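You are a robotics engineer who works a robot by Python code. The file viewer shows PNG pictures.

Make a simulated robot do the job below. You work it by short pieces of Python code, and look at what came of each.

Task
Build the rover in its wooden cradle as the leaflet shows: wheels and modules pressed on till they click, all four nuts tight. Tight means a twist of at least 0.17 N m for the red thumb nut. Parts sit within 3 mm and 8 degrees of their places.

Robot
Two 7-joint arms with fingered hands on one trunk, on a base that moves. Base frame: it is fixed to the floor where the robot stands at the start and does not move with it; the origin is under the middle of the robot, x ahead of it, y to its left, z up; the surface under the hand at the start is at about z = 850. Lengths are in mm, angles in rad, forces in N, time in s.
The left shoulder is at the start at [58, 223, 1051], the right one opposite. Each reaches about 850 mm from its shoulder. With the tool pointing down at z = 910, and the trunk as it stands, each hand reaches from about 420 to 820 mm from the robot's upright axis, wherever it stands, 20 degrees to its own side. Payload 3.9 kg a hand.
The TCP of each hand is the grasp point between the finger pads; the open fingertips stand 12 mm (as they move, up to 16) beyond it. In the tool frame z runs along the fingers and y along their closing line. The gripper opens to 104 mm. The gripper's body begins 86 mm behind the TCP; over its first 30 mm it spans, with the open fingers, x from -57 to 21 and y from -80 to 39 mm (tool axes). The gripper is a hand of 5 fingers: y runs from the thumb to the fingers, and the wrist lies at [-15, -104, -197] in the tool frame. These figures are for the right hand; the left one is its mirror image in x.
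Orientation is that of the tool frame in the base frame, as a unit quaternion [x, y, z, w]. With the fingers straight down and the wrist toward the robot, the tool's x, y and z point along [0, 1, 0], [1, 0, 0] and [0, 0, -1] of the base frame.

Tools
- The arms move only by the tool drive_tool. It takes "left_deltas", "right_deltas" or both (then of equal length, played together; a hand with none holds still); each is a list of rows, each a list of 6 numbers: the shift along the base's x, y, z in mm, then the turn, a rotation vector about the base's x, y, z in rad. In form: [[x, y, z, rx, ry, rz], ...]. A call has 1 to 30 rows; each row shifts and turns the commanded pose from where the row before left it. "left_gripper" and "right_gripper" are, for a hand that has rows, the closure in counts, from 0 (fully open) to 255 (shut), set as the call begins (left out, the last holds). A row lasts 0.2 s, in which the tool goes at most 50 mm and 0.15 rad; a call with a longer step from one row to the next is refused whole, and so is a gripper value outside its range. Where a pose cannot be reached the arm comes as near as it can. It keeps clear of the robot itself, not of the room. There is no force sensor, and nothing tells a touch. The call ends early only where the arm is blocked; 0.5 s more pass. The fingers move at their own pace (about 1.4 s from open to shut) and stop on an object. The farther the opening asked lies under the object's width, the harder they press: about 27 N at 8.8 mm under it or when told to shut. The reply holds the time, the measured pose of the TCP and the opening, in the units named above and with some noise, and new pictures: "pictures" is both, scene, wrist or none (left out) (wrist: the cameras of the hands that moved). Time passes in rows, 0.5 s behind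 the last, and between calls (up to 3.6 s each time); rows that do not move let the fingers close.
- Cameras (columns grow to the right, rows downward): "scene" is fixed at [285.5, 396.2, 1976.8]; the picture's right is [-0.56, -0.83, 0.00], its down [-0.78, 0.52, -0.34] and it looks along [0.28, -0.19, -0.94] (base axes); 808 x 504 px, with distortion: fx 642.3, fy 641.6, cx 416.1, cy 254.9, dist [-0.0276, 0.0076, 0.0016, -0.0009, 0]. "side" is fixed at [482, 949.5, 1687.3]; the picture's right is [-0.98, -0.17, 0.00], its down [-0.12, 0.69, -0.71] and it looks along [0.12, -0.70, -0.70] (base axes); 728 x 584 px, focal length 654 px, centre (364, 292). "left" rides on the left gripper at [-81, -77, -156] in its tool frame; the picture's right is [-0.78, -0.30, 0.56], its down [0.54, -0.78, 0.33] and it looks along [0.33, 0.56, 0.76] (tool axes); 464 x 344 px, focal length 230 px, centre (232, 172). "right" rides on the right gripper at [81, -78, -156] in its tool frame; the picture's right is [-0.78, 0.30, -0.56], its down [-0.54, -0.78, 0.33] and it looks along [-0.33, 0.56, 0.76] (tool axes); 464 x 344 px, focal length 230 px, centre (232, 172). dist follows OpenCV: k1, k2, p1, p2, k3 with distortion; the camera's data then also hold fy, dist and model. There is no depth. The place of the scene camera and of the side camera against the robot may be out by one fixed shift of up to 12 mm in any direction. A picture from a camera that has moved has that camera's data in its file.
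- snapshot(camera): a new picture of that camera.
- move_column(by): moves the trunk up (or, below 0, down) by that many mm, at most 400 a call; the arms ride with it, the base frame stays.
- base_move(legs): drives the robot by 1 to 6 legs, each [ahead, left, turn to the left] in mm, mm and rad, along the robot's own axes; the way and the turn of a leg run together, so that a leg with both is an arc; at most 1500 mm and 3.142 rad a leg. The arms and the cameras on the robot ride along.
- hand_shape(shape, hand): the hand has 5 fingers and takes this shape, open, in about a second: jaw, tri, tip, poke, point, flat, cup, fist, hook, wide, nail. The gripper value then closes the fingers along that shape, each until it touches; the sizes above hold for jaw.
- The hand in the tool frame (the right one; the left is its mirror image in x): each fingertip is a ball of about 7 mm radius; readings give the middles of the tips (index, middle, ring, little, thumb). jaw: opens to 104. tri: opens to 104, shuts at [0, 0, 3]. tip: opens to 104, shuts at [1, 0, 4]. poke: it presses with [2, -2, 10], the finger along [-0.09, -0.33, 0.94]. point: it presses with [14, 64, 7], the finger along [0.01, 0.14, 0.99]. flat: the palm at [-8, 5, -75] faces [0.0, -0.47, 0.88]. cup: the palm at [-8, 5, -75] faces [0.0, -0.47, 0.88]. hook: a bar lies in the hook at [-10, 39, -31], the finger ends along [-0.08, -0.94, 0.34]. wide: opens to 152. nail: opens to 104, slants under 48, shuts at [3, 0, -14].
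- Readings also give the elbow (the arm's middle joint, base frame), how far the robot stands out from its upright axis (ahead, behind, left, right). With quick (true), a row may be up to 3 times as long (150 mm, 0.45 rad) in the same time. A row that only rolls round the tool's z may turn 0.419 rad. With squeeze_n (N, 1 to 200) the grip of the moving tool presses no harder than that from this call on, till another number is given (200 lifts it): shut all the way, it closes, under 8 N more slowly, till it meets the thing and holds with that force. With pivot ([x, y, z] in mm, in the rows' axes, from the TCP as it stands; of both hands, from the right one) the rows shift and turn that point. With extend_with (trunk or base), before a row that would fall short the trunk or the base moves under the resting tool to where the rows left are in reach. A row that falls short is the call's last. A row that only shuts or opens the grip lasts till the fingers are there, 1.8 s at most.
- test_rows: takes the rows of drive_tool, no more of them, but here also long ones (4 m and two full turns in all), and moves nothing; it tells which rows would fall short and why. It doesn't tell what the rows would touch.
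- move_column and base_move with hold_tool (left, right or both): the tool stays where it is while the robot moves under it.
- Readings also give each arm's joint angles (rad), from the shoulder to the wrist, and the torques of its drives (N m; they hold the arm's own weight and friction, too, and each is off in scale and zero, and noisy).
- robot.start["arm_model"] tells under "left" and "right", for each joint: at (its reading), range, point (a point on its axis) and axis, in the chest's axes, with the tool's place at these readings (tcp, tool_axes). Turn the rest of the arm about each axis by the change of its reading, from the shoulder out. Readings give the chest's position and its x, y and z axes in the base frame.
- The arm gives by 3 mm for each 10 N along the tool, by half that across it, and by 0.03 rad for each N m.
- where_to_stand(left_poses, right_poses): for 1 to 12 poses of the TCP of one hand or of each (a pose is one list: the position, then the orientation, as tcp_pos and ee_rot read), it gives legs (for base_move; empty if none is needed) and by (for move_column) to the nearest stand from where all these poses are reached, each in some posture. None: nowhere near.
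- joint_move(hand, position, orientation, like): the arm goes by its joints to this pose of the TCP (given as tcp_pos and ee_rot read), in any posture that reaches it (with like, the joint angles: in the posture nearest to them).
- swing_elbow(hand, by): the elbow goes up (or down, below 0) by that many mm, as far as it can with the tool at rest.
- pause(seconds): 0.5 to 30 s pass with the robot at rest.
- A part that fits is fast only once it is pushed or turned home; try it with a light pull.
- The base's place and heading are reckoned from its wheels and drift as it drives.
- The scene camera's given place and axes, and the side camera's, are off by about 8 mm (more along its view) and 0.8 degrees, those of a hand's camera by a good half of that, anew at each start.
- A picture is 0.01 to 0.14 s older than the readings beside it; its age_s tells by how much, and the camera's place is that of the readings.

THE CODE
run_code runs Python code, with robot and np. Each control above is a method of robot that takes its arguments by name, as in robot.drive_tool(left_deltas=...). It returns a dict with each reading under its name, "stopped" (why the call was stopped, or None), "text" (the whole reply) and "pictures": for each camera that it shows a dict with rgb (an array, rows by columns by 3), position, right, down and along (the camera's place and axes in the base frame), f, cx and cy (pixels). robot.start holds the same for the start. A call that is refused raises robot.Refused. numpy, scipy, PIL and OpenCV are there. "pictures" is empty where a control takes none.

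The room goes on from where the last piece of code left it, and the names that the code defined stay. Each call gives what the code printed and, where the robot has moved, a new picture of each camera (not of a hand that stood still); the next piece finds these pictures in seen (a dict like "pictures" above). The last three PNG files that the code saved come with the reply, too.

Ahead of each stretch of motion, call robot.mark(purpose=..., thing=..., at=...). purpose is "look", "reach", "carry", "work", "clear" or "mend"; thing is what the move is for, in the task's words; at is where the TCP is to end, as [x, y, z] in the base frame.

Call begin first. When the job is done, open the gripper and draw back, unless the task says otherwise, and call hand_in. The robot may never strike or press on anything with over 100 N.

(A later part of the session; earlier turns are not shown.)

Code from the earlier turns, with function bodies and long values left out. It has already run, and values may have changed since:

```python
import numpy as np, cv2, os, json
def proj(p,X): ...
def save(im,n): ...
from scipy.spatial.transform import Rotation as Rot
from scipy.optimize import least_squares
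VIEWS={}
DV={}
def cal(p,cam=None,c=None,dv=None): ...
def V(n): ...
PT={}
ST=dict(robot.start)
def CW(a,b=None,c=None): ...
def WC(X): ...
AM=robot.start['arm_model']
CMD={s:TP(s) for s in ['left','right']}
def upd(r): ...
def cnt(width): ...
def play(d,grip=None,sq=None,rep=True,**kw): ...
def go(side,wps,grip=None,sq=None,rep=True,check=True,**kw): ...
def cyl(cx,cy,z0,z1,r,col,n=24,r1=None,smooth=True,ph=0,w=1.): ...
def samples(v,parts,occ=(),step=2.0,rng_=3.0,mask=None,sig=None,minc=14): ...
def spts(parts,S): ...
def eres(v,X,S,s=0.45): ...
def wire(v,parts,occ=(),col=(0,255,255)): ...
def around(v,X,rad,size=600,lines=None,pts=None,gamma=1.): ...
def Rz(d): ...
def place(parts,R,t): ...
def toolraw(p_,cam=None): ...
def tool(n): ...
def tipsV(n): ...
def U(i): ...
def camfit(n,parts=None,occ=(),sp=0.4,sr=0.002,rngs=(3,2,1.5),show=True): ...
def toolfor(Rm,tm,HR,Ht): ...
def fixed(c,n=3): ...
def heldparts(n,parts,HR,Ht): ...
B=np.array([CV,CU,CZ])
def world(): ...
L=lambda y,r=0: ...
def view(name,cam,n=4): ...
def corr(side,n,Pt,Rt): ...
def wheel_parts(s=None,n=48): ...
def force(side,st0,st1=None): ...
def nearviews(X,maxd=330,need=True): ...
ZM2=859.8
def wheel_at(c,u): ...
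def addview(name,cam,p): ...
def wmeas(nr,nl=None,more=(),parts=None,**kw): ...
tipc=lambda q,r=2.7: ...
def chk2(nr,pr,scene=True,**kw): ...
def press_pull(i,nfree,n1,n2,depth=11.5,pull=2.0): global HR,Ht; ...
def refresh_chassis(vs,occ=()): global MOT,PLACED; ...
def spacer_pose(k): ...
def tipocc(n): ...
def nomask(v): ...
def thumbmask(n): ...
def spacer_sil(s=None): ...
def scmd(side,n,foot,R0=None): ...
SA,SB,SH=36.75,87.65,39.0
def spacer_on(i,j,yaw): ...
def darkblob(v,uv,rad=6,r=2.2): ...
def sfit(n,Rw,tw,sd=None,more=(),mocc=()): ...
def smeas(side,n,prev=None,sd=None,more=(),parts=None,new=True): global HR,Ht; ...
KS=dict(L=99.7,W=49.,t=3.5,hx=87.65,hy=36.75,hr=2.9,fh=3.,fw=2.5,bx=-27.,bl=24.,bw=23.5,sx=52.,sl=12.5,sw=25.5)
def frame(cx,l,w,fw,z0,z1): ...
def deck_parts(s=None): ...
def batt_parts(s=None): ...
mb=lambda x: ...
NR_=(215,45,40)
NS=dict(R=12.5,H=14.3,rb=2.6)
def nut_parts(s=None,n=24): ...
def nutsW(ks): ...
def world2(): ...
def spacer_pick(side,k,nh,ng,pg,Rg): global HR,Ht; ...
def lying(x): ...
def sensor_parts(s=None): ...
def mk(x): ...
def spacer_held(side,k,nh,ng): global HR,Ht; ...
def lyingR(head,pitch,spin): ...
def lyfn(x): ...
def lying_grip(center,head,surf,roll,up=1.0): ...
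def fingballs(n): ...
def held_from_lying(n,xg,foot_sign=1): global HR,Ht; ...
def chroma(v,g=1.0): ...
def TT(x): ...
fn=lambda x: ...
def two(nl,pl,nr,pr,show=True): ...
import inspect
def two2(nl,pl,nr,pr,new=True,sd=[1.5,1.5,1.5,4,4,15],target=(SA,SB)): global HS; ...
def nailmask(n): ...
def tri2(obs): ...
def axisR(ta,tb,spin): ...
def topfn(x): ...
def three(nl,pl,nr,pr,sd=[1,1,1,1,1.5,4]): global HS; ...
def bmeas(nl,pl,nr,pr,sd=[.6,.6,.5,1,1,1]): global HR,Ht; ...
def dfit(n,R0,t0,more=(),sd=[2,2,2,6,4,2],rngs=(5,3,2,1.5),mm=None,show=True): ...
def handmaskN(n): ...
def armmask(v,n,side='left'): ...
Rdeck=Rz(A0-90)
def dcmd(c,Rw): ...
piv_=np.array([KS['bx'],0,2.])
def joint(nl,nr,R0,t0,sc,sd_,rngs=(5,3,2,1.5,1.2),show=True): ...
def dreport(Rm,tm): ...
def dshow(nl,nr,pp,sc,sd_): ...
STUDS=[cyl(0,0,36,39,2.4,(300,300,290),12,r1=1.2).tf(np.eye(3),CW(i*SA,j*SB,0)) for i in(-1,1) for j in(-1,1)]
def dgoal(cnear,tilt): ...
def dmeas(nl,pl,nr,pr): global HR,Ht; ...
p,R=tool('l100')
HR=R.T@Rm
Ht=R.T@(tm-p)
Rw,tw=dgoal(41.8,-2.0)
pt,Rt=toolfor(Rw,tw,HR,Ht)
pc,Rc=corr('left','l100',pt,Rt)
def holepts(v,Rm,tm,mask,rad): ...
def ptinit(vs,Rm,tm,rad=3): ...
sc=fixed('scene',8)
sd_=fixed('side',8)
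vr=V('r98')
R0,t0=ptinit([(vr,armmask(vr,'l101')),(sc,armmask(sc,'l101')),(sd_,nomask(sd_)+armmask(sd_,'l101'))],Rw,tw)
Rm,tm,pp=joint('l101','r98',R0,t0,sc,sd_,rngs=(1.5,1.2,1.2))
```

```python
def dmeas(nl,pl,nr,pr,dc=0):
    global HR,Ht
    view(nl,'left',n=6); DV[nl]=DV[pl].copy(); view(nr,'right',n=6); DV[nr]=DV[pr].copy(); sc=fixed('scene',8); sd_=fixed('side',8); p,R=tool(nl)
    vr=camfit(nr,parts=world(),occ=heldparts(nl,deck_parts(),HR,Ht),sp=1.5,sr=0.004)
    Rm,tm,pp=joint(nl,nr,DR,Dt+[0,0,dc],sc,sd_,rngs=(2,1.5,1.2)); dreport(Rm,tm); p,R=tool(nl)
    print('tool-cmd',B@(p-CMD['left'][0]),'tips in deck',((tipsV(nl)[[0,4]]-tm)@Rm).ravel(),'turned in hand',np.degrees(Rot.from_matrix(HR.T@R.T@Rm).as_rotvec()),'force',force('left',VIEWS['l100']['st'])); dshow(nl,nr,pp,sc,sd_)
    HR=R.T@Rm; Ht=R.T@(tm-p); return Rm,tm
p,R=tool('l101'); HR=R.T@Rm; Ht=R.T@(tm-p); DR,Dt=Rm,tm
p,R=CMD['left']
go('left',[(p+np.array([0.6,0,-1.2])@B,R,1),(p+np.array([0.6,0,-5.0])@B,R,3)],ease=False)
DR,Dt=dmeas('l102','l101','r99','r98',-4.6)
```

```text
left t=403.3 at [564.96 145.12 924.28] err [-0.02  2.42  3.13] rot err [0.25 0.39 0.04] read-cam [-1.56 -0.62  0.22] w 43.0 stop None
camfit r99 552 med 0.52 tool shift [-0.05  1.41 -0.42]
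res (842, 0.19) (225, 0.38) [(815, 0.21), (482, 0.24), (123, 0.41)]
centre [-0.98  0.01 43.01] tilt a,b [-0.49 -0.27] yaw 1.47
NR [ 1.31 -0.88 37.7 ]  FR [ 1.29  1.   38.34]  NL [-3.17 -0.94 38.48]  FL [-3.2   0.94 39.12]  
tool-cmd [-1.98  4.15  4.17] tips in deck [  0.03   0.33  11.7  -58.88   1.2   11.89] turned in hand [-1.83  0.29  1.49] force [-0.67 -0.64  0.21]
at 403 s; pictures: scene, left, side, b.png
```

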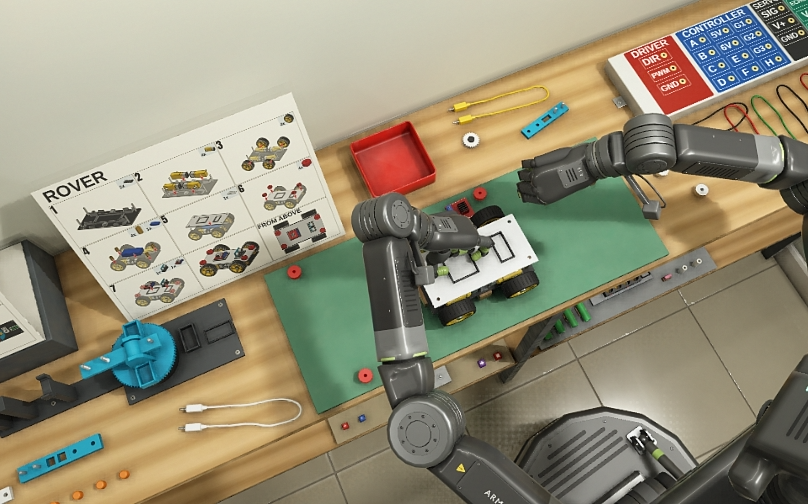

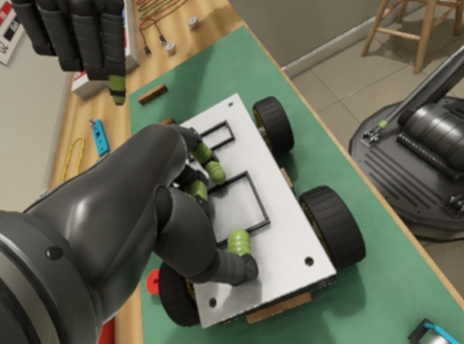

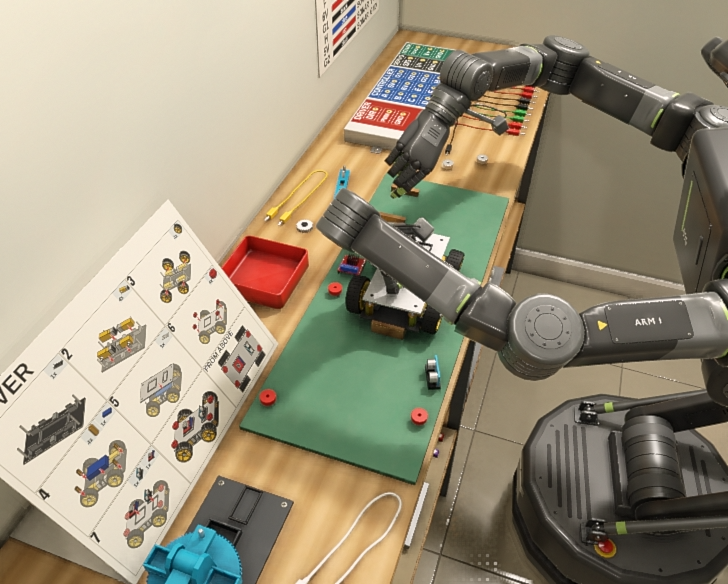

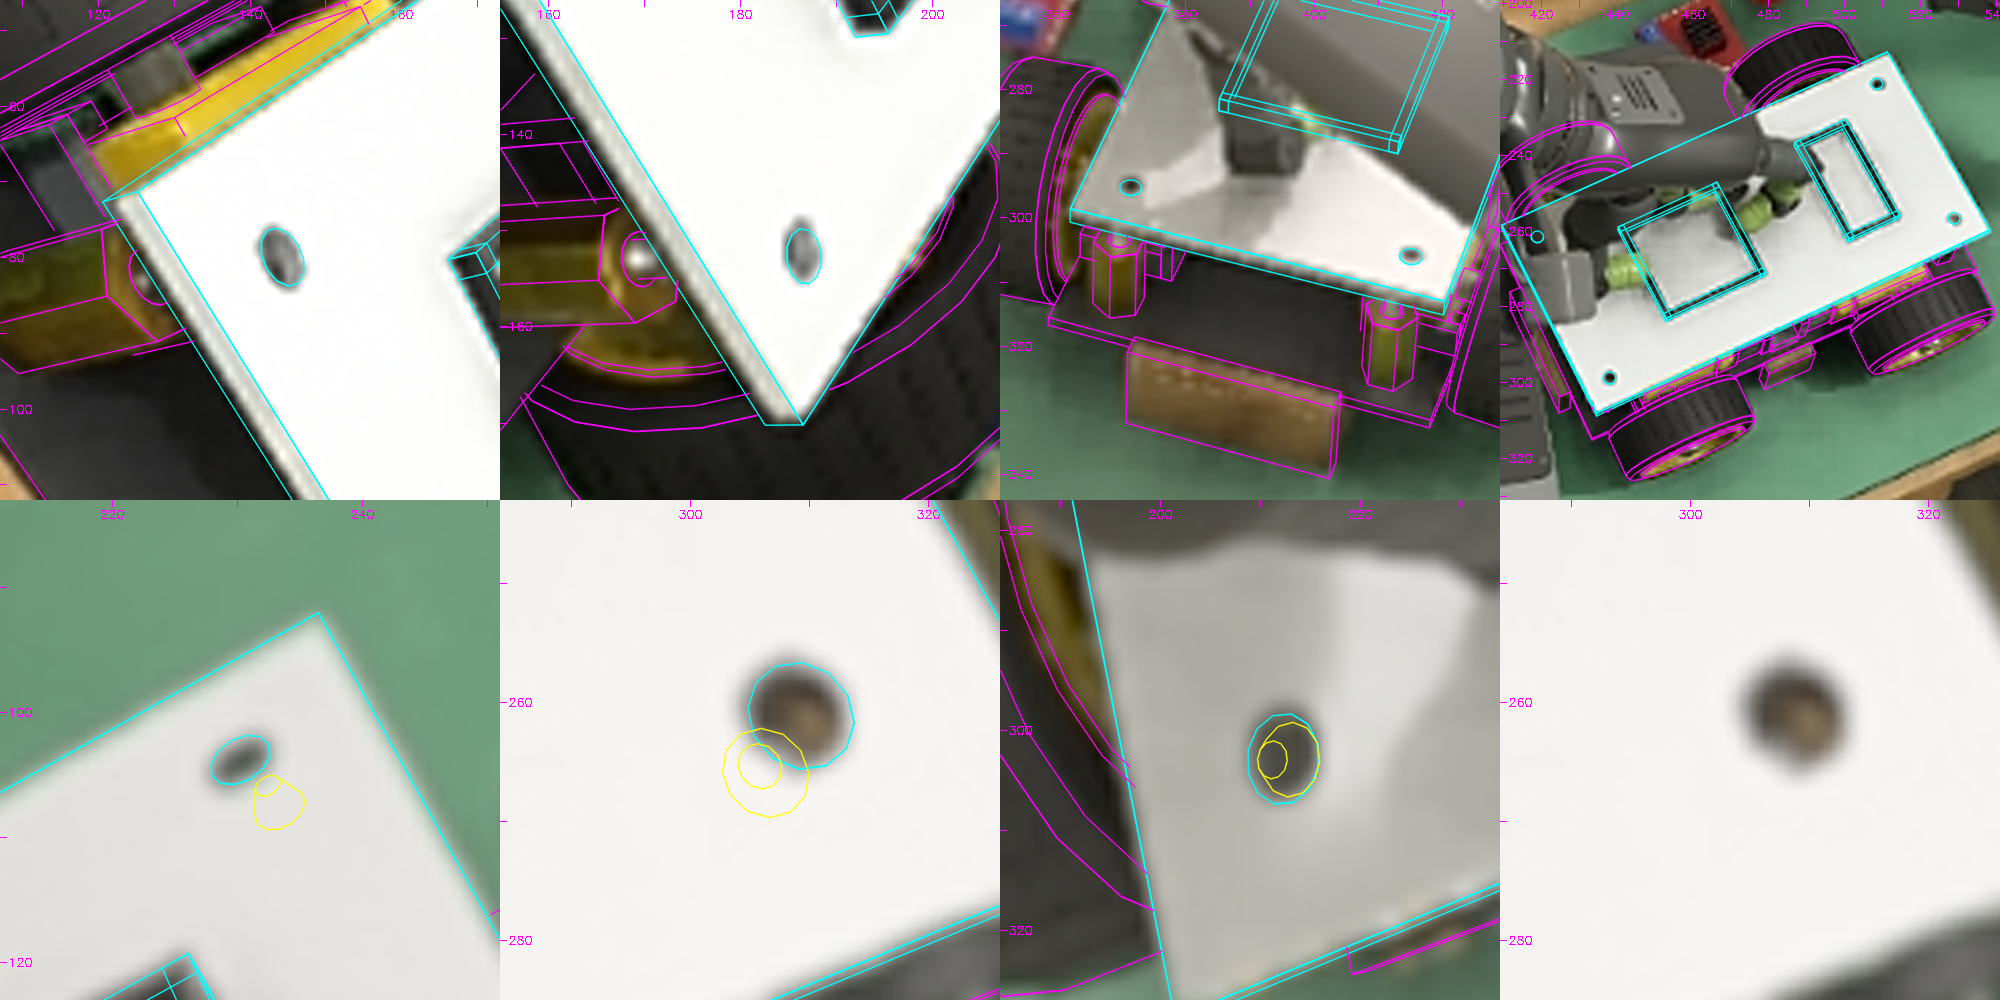

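```python
Rw=Rz(-1.47)@DR; tw=Dt+np.array([0.98,0,0])@B
pt,Rt=toolfor(Rw,tw,HR,Ht); pc,Rc=corr('left','l102',pt,Rt); print(B@(pc-CMD['left'][0]))
go('left',[(pc,Rc,4)],ease=False); DR,Dt=Rw,tw
DR,Dt=dmeas('l103','l102','r100','r99',0)
```

```text
[1.73 0.02 0.  ]
left t=404.3 at [566.56 144.98 925.64] err [-0.14  2.54  4.48] rot err [0.08 0.21 0.17] read-cam [-1.16 -0.78  0.36] w 43.0 stop None
camfit r100 580 med 0.51 tool shift [-0.15  1.15 -0.45]
res (813, 0.19) (201, 0.42) [(832, 0.2), (481, 0.26), (138, 0.37)]
centre [ 0.39 -0.22 43.19] tilt a,b [-1.84 -0.26] yaw 0.12
NR [ 0.74 -0.27 37.01]  FR [ 0.7  -0.13 39.38]  NL [ 0.37 -0.27 37.81]  FL [ 0.33 -0.13 40.17]  
tool-cmd [-1.68  3.9   4.36] tips in deck [  0.02   0.49  11.77 -58.88   1.42  11.82] turned in hand [1.11 0.12 0.06] force [-0.69 -0.17  0.49]
at 404 s; pictures: scene, side, b.png
```

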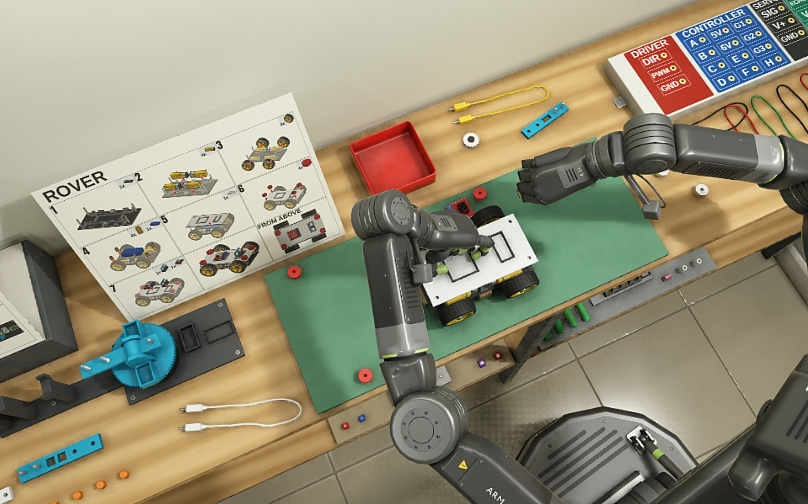

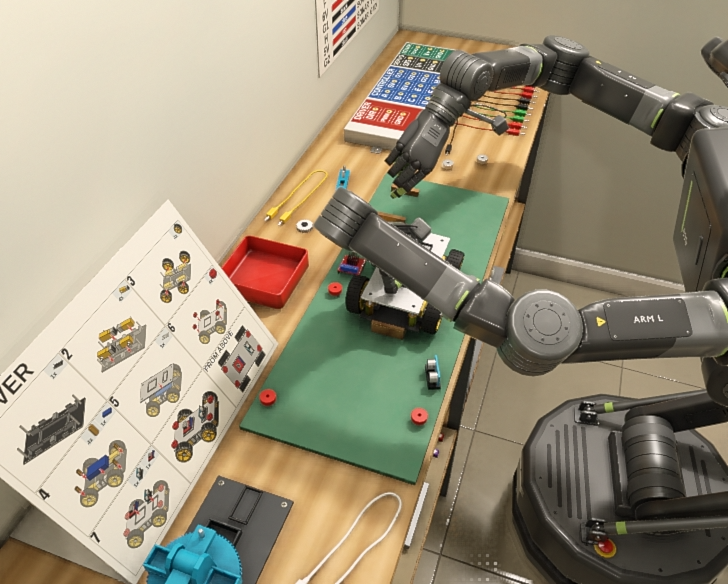

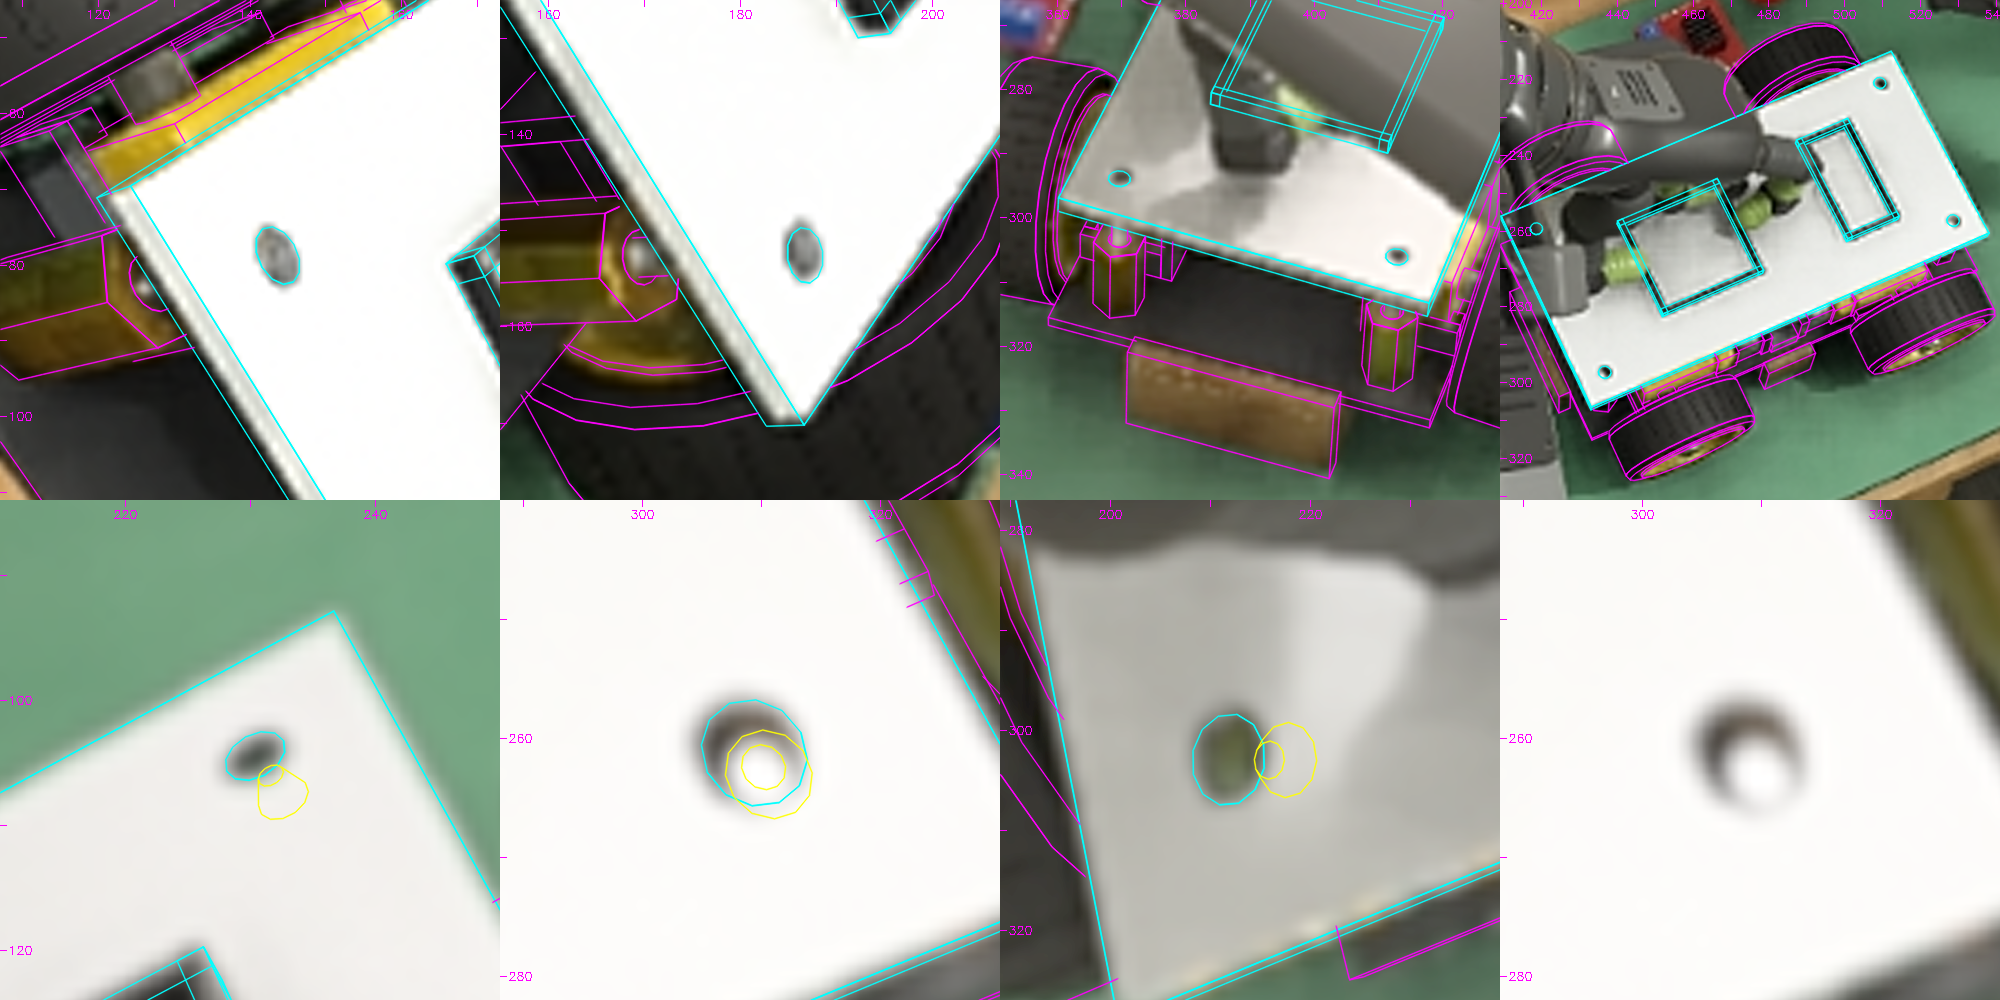

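```python
p,R=CMD['left']
go('left',[(p+np.array([-0.45,0.3,-0.8])@B,R,1),(p+np.array([-0.45,0.3,-4.0])@B,R,3)],ease=False)
DR,Dt=dmeas('l104','l103','r101','r100',-3.6)
```

```text
left t=405.3 at [566.49 143.81 920.77] err [0.19 1.   3.61] rot err [-0.01  0.22  0.13] read-cam [-1.09  0.69  0.03] w 43.0 stop None
camfit r101 508 med 0.53 tool shift [-0.03  0.99 -0.39]
res (797, 0.19) (248, 0.42) [(817, 0.2), (478, 0.27), (106, 0.27)]
centre [ 0.25  0.01 38.74] tilt a,b [-1.84 -0.34] yaw 0.28
NR [ 0.84 -0.13 32.45]  FR [ 0.8   0.21 34.81]  NL [-0.01 -0.13 33.47]  FL [-0.05  0.21 35.83]  
tool-cmd [-1.35  3.72  3.72] tips in deck [  0.13   0.46  11.56 -58.78   1.62  11.56] turned in hand [-0.07  0.05  0.22] force [-0.89 -0.94 -0.18]
at 405 s; pictures: scene, left, side, b.png
```

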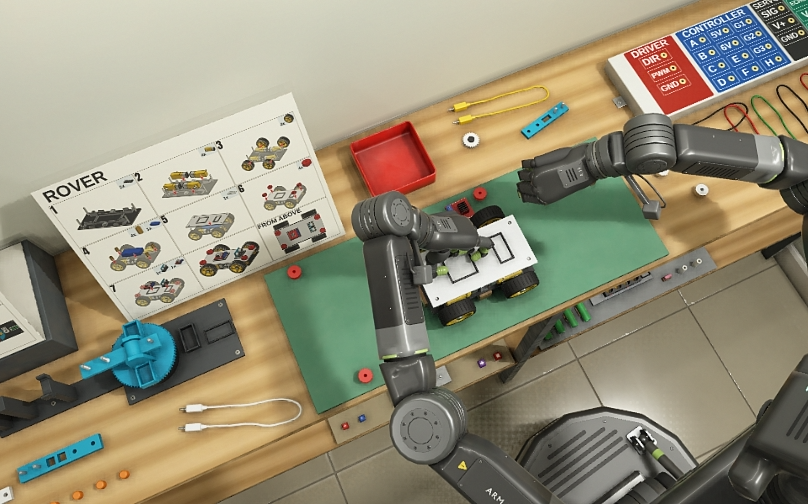

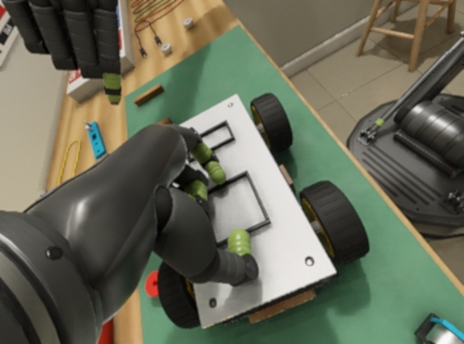

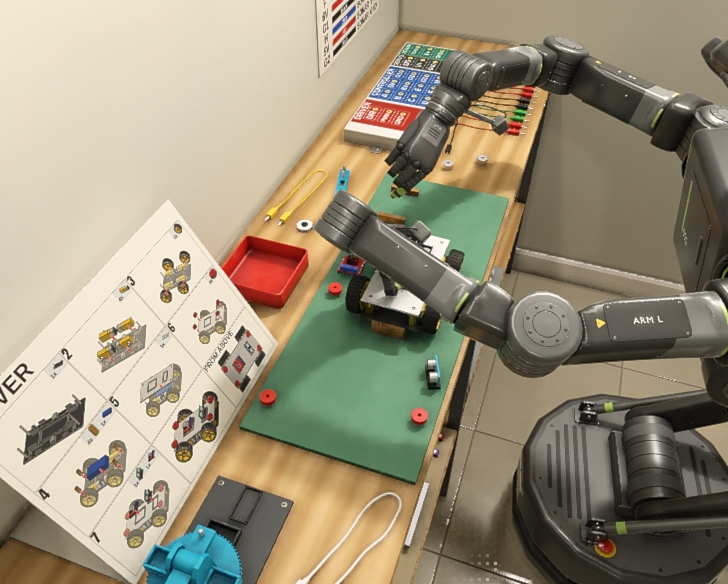

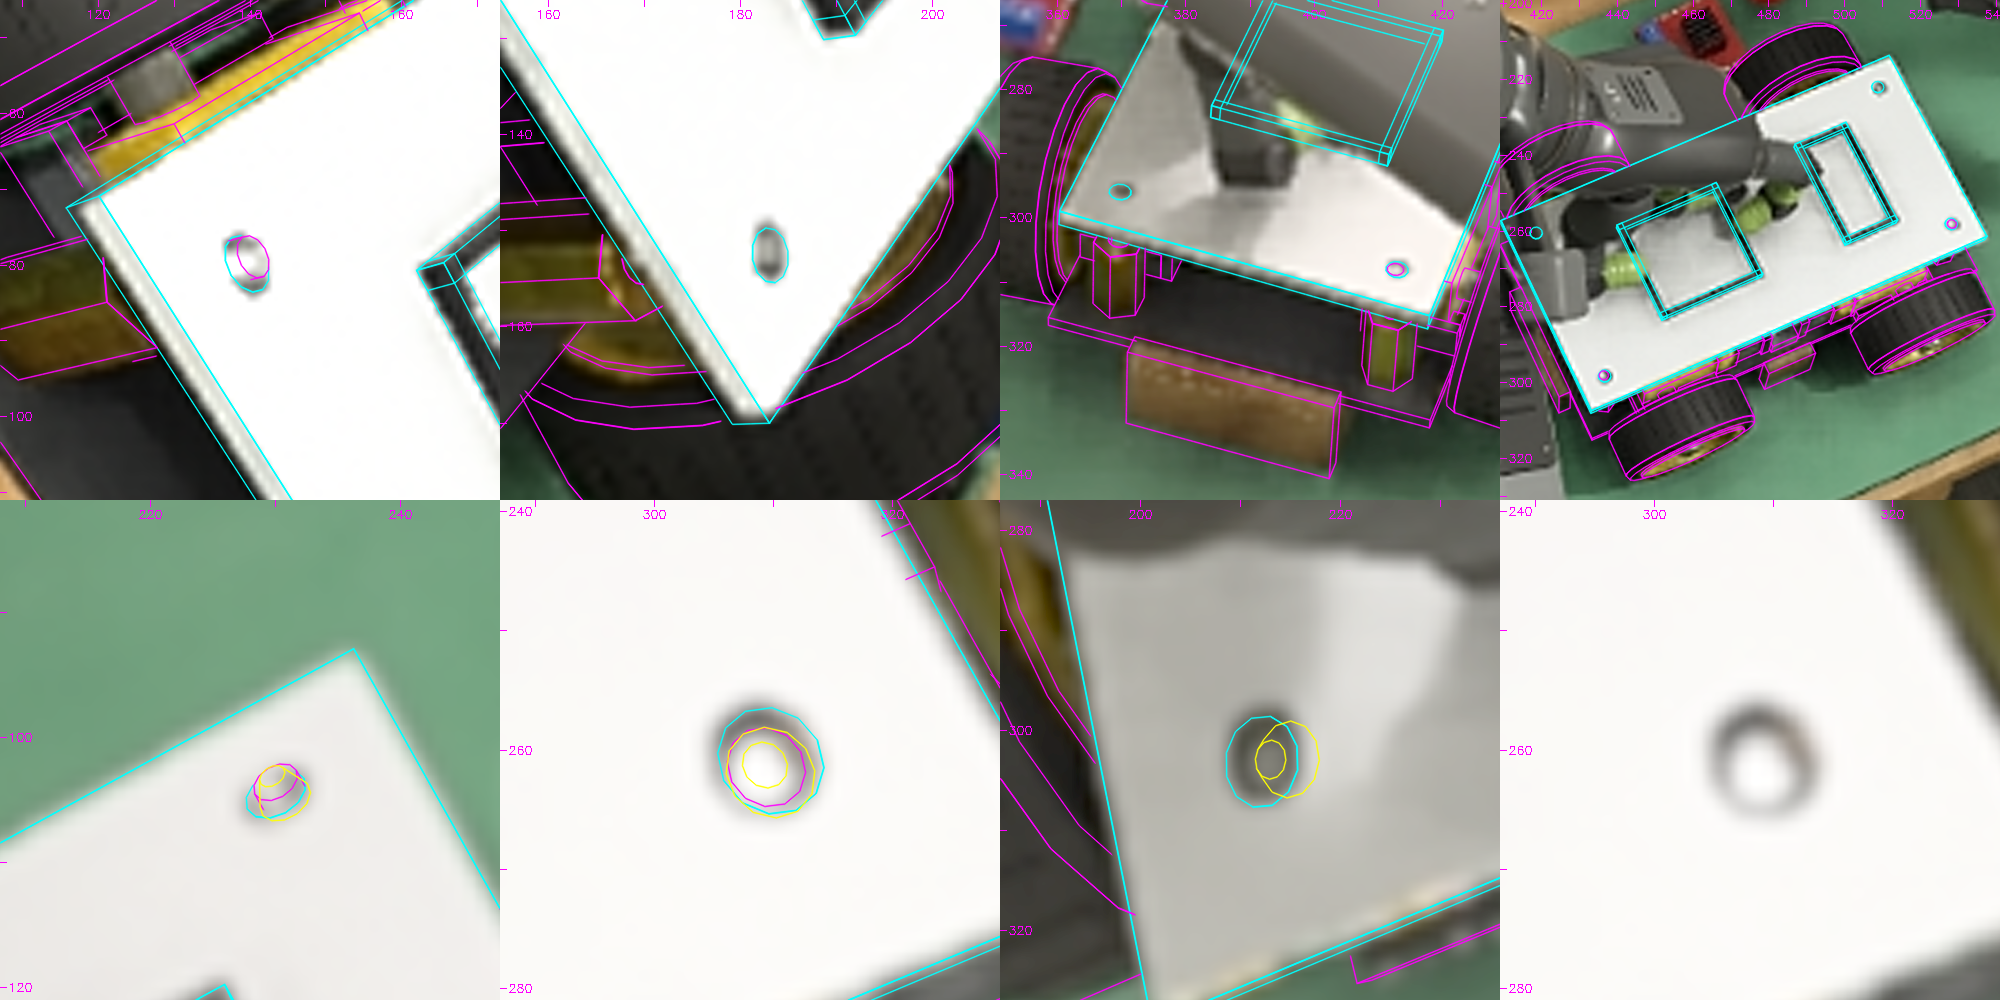

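```python
p,R=CMD['left']
go('left',[(p+np.array([-0.2,0,-12.5])@B,R,4)],ease=False)
DR=Rdeck.copy(); Dt=CW(0,0,28.2)
DR,Dt=dmeas('l105','l104','r102','r101',0)
```

```text
left t=406.6 at [565.65 144.87 908.98] err [-0.46  2.02  4.32] rot err [0.15 0.13 0.14] read-cam [-0.05 -0.57  1.12] w 43.2 stop None
camfit r102 487 med 0.55 tool shift [ 0.03  1.08 -0.2 ]
res (828, 0.21) (308, 0.39) [(786, 0.19), (473, 0.25), (113, 0.23)]
centre [-0.18  0.21 28.6 ] tilt a,b [-1.69 -0.23] yaw 0.27
NR [ 0.38  0.06 22.57]  FR [ 0.35  0.39 24.74]  NL [-0.43  0.06 23.26]  FL [-0.47  0.39 25.43]  
tool-cmd [-1.63  3.97  6.22] tips in deck [  0.1    0.38  11.68 -58.8    1.48  11.85] turned in hand [-0.25 -0.16 -0.06] force [-0.04  0.27 -0.33]
at 407 s; pictures: scene, left, side, b.png
```

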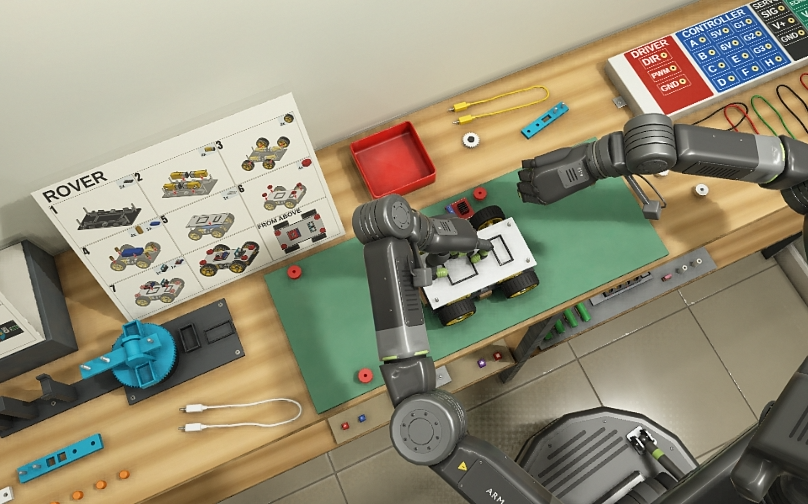

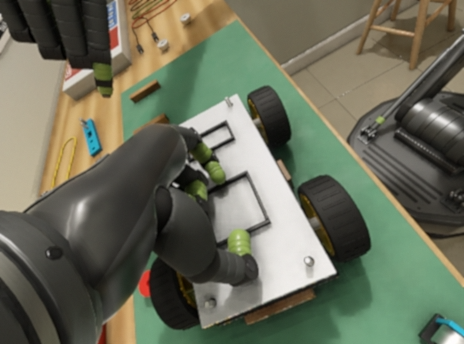

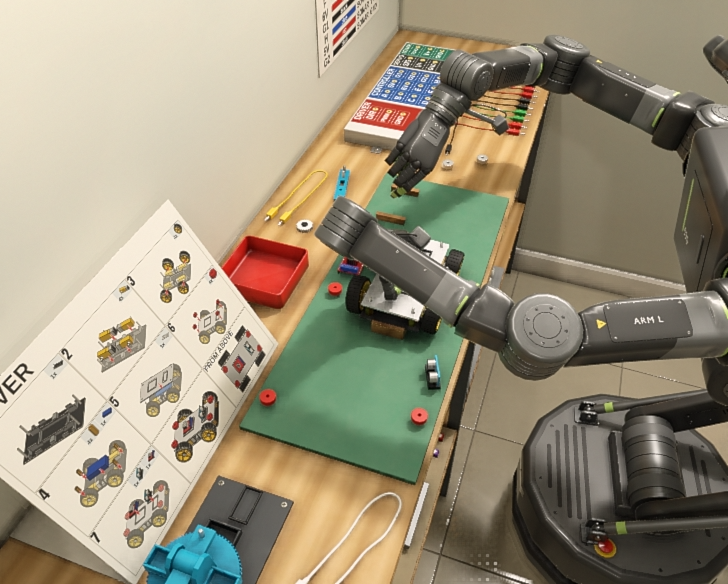

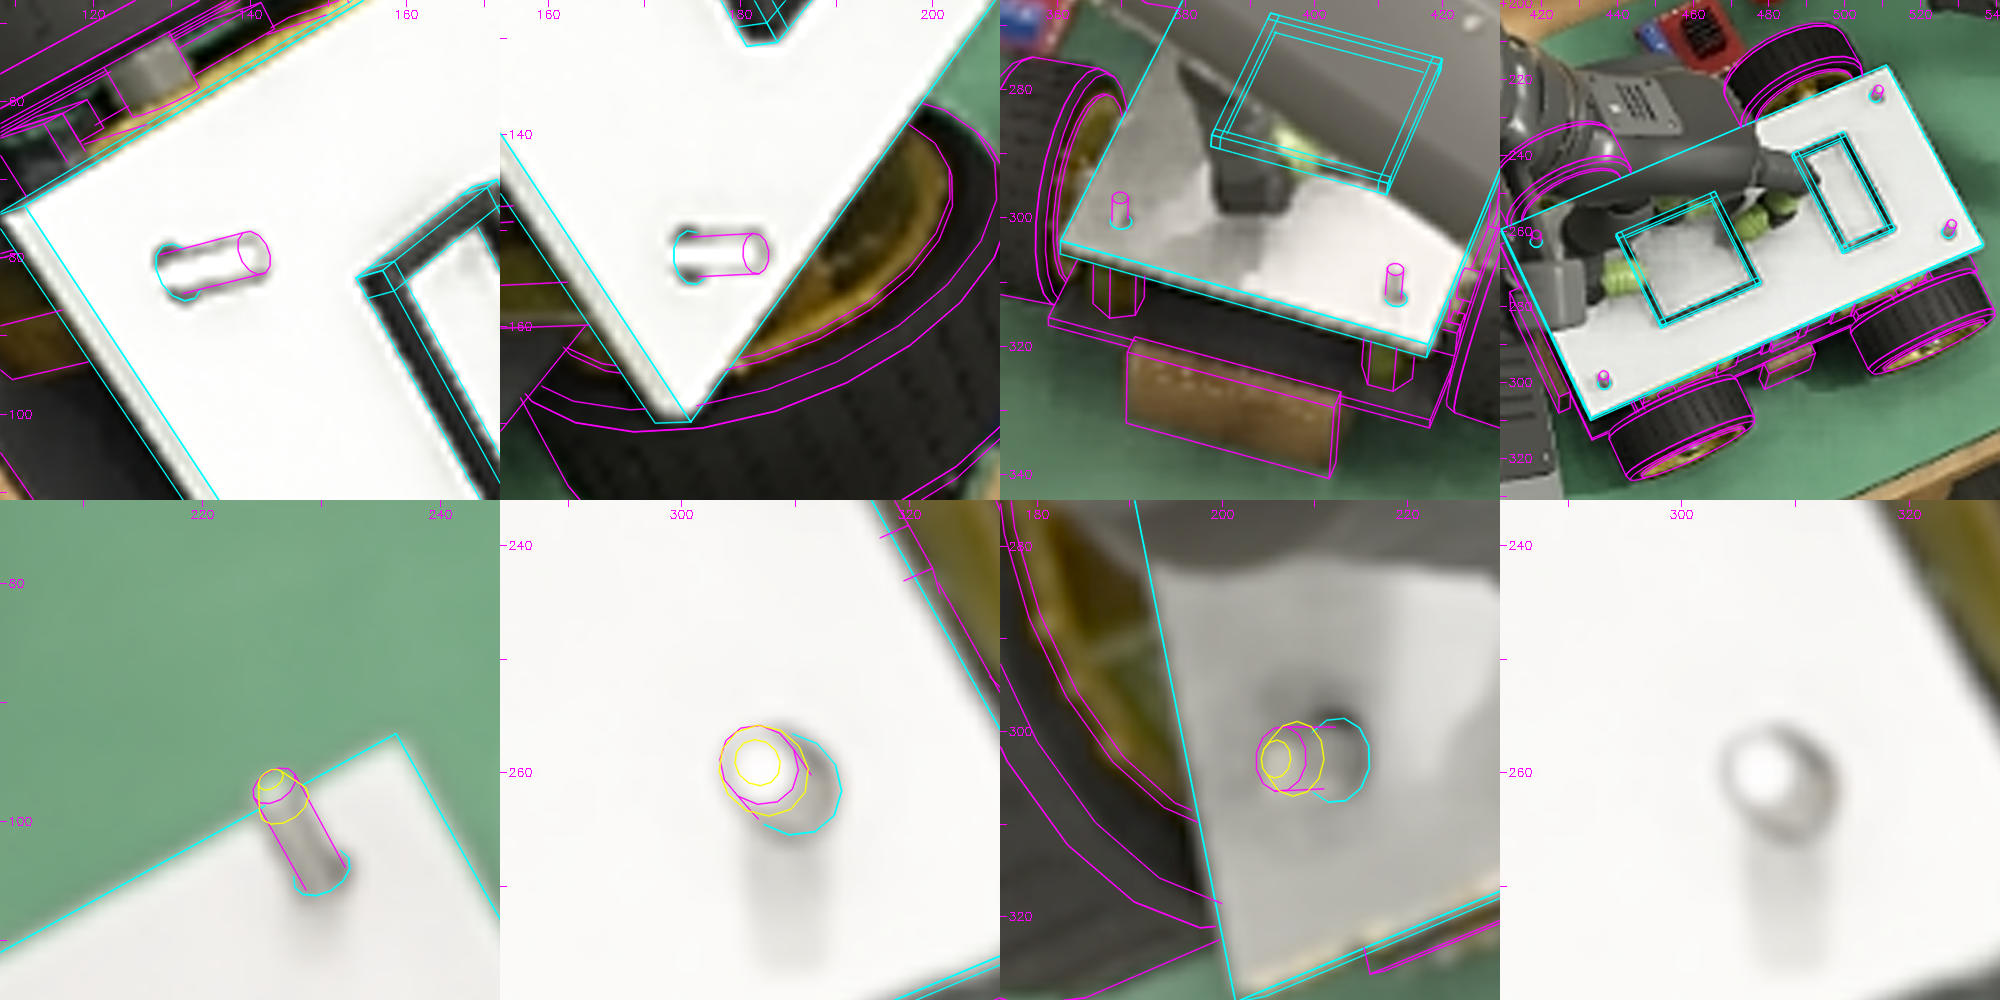

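```python
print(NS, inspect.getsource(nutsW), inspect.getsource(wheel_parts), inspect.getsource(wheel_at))
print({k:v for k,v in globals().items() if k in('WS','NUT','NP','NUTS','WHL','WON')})
X=np.array([505,379,867.])
ims=[around(V(n),X,20,450,gamma=.8) for n in ('l72','l73','l80','l82')]
X3=np.array([685,138,867.]); X4=np.array([676,17,867.])
print(nearviews(X3)[:8],nearviews(X4)[:8],nearviews(X)[:8])
ims2=[around(V('r81'),X3,20,450,gamma=.8),around(V('r81'),X4,20,450,gamma=.8),around(V('r93'),X4,20,450,gamma=.8),around(V('l68'),[735,387,867],20,450,gamma=.8)]
save(np.vstack([np.hstack(ims),np.hstack(ims2)]),'a.png')
print(AM['left'].keys()); m=AM['left']; print(np.array(m['tool_axes']), np.array(m['axis'])[6], np.array(m['point'])[6]-np.array(m['tcp']))
```

```text
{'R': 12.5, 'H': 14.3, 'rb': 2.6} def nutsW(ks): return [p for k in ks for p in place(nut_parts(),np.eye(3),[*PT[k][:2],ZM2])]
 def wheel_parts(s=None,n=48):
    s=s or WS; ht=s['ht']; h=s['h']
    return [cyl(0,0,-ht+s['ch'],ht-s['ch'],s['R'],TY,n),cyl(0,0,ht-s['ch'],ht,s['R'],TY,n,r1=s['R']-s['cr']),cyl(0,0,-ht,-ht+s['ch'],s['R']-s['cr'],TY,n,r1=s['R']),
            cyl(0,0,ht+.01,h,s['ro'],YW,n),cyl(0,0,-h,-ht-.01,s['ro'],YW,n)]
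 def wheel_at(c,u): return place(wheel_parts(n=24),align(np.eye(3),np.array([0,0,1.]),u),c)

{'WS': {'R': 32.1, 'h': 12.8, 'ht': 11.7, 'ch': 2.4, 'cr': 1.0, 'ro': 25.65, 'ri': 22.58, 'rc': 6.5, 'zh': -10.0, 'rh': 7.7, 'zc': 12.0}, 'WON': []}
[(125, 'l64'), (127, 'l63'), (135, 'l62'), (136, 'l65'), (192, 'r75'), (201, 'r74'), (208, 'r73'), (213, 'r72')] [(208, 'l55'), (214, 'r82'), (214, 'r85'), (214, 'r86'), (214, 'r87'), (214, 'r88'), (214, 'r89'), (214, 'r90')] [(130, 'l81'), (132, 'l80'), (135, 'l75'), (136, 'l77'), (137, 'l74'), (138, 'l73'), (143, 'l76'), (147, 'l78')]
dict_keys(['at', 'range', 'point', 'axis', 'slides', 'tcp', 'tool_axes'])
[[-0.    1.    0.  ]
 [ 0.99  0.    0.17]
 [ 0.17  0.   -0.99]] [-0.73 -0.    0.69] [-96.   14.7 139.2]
at 407 s; pictures: a.png
```

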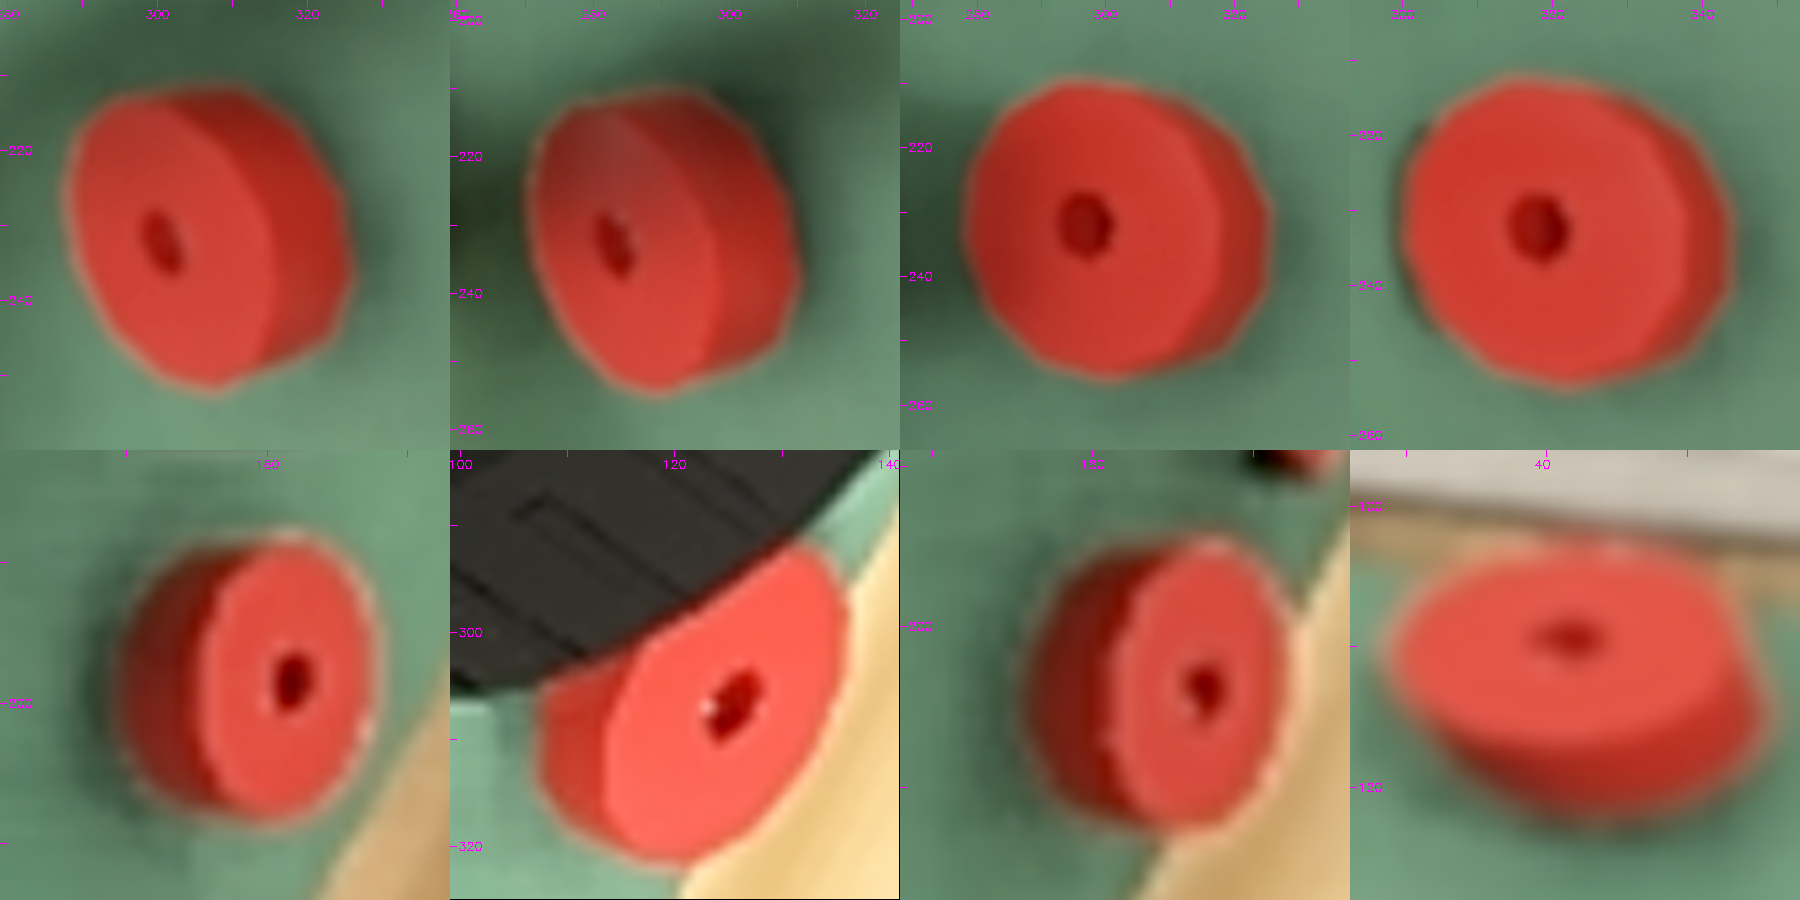

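```python
def nut2(s): # z=0 at the foot
    return [cyl(0,0,s['z0'],s['z1'],s['R'],NR_,12,ph=s.get('ph',0)),cyl(0,0,s['zc'],s['zc']+.02,s['rb'],(70,10,10),12)]
def nf(x): return place(nut2(dict(z0=x[2],z1=x[3],R=x[4],zc=x[5],rb=x[6],ph=x[7])),np.eye(3),[x[0],x[1],ZM2])
vs=[V(n) for n in ('l72','l73','l74','l75','l77','l79','l80','l82')]+[fixed('side',6)]
x=fitG(nf,[505,379,5,14,12.6,14.6,2.4,0],[1,1,3,2,1,2,.5,.2],vs,rngs=(3,2,1.5)); xn=x.copy()
save(np.hstack([around(v_,[505,379,869],20,450,lines=wire(v_,nf(x)),gamma=.8) for v_ in (vs[0],vs[1],vs[6],vs[-1])]),'a.png')
print({k:PT[k] for k in('n1','n2','n3','n4')})
low=sorted([(round(float(np.degrees(np.arcsin((V(n)['position'][2]-866)/np.linalg.norm(V(n)['position']-np.r_[PT[k][:2],866]))))),d,n,k) for k in('n1','n2','n3','n4') for d,n in nearviews(np.r_[PT[k][:2],866],maxd=300)])[:8]; print(low)
save(np.hstack([around(V(n),np.r_[PT[k][:2],866],22,450,gamma=.6) for _,d,n,k in low[:4]]),'b.png')
```

```text
fit [505.13 379.08   5.61  14.79  12.51  14.6    2.4    0.05] sd [0.05 0.08 0.12 0.1  0.03 2.   0.5  0.02] [(171, 0.35), (182, 0.32), (184, 0.32), (170, 0.48), (172, 0.49), (176, 0.3), (209, 0.26), (188, 0.2), (71, 0.22)]
{'n1': array([735.43, 386.62, 874.04]), 'n2': array([505.4 , 378.68, 874.13]), 'n3': array([684.71, 137.87, 874.17]), 'n4': array([676.4 ,  16.86, 874.09])}
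[(10, 270, 'r63', 'n2'), (10, 273, 'r64', 'n2'), (10, 274, 'r62', 'n2'), (11, 281, 'r61', 'n2'), (14, 286, 'r60', 'n2'), (16, 285, 'l75', 'n1'), (16, 285, 'l77', 'n1'), (17, 281, 'l73', 'n1')]
at 407 s; pictures: a.png, b.png
```

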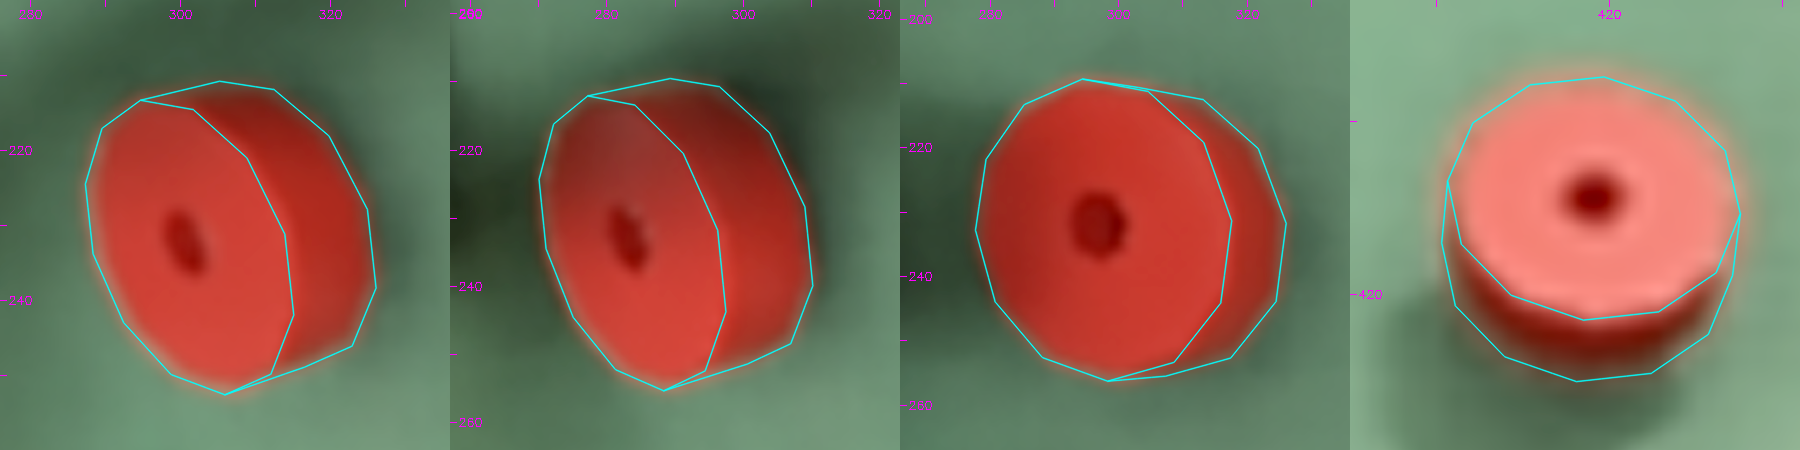

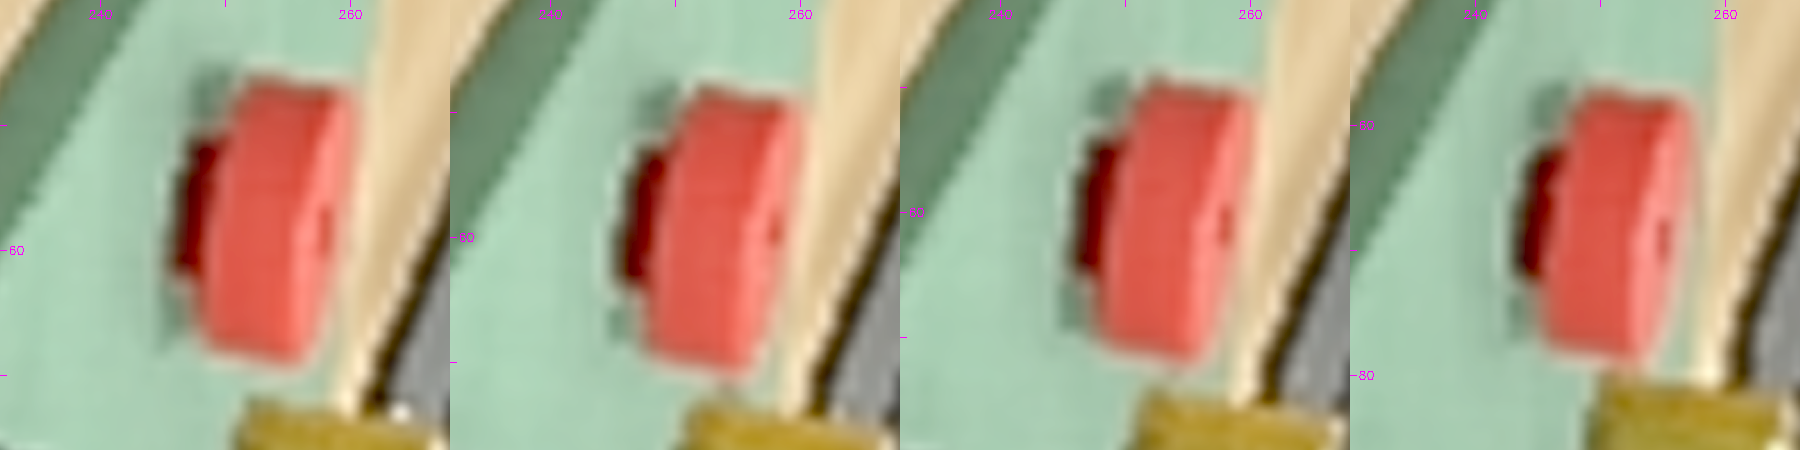

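```python
NS2=dict(z0=5.5,z1=14.5,R=12.55,rb=2.4)
def nut_parts(s=None,n=24):
    s=s or NS2; return [cyl(0,0,0,s['z0'],6.6,NR_,12,w=.3),cyl(0,0,s['z0'],s['z1'],s['R']-.2,NR_,n),cyl(0,0,s['z1'],s['z1']+.02,s['rb'],(70,10,10),12,w=1.5)]
PT['n2']=np.array([505.15,379.0,874.2])
robot.mark(purpose='clear',thing='white deck',at=(CMD['left'][0]+[0,0,50]).tolist())
play({'left':np.zeros((2,6))},{'left':cnt(56)}); print(force('left',VIEWS['l100']['st']))
p,R=CMD['left']; Rn=L(-45); hov=np.r_[PT['n2'][:2],905.]-[-3,2.5,4]
robot.mark(purpose='reach',thing='red thumb nut',at=[505,379,874])
go('left',[(p+[0,0,28],R,2),(p+[-12,70,52],L(-88,-4)),(hov+[3,-25,35],L(-52)),(hov,Rn,2)])
upd(robot.hand_shape(shape='tri',hand='left'))
go('left',[(hov+[0,0,-10],Rn,5)],grip=cnt(40),sq=12,ease=False); print(np.array(ST['left_fingertips'])[[0,1,4]])
view('l106','left',n=4); DV['l106']=DV['l95'].copy(); view('r103','right',n=5); DV['r103']=DV['r102'].copy(); sc=fixed('scene',6); sd_=fixed('side',6)
DECKP=place(deck_parts(),Rdeck,CW(0,0,27.6)); vr=V('r103'); v=V('l106'); W=world()+DECKP
save(np.hstack([around(vr,CW(0,-20,20),125,700,lines=wire(vr,W)),around(sd_,CW(0,0,20),125,700,lines=wire(sd_,W),gamma=.7),around(sc,CW(0,0,20),125,700,lines=wire(sc,W))]),'b.png')
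```

```text
left t=408.2 at [567.18 144.21 910.81] err [1.07 1.36 6.15] rot err [0.1  0.04 0.11] read-cam [-2.08  1.19  1.19] w 55.4 stop None
[ 0.56  1.3  -4.33]
left t=412.0 at [508.67 376.52 904.49] err [0.52 0.02 3.49] rot err [-0.2   0.31 -0.03] read-cam [-1.87 -0.12  1.51] w 55.7 stop None
left t=414.4 at [507.39 379.35 893.13] err [-0.76  2.85  2.13] rot err [-0.2   0.34  0.03] read-cam [-0.59 -0.85  1.37] w 43.4 stop None
[[ -9.3  25.2   3.3]
 [  8.9  25.4   2.7]
 [ -1.1 -30.6   2.5]]
at 414 s; pictures: scene, left, side
```

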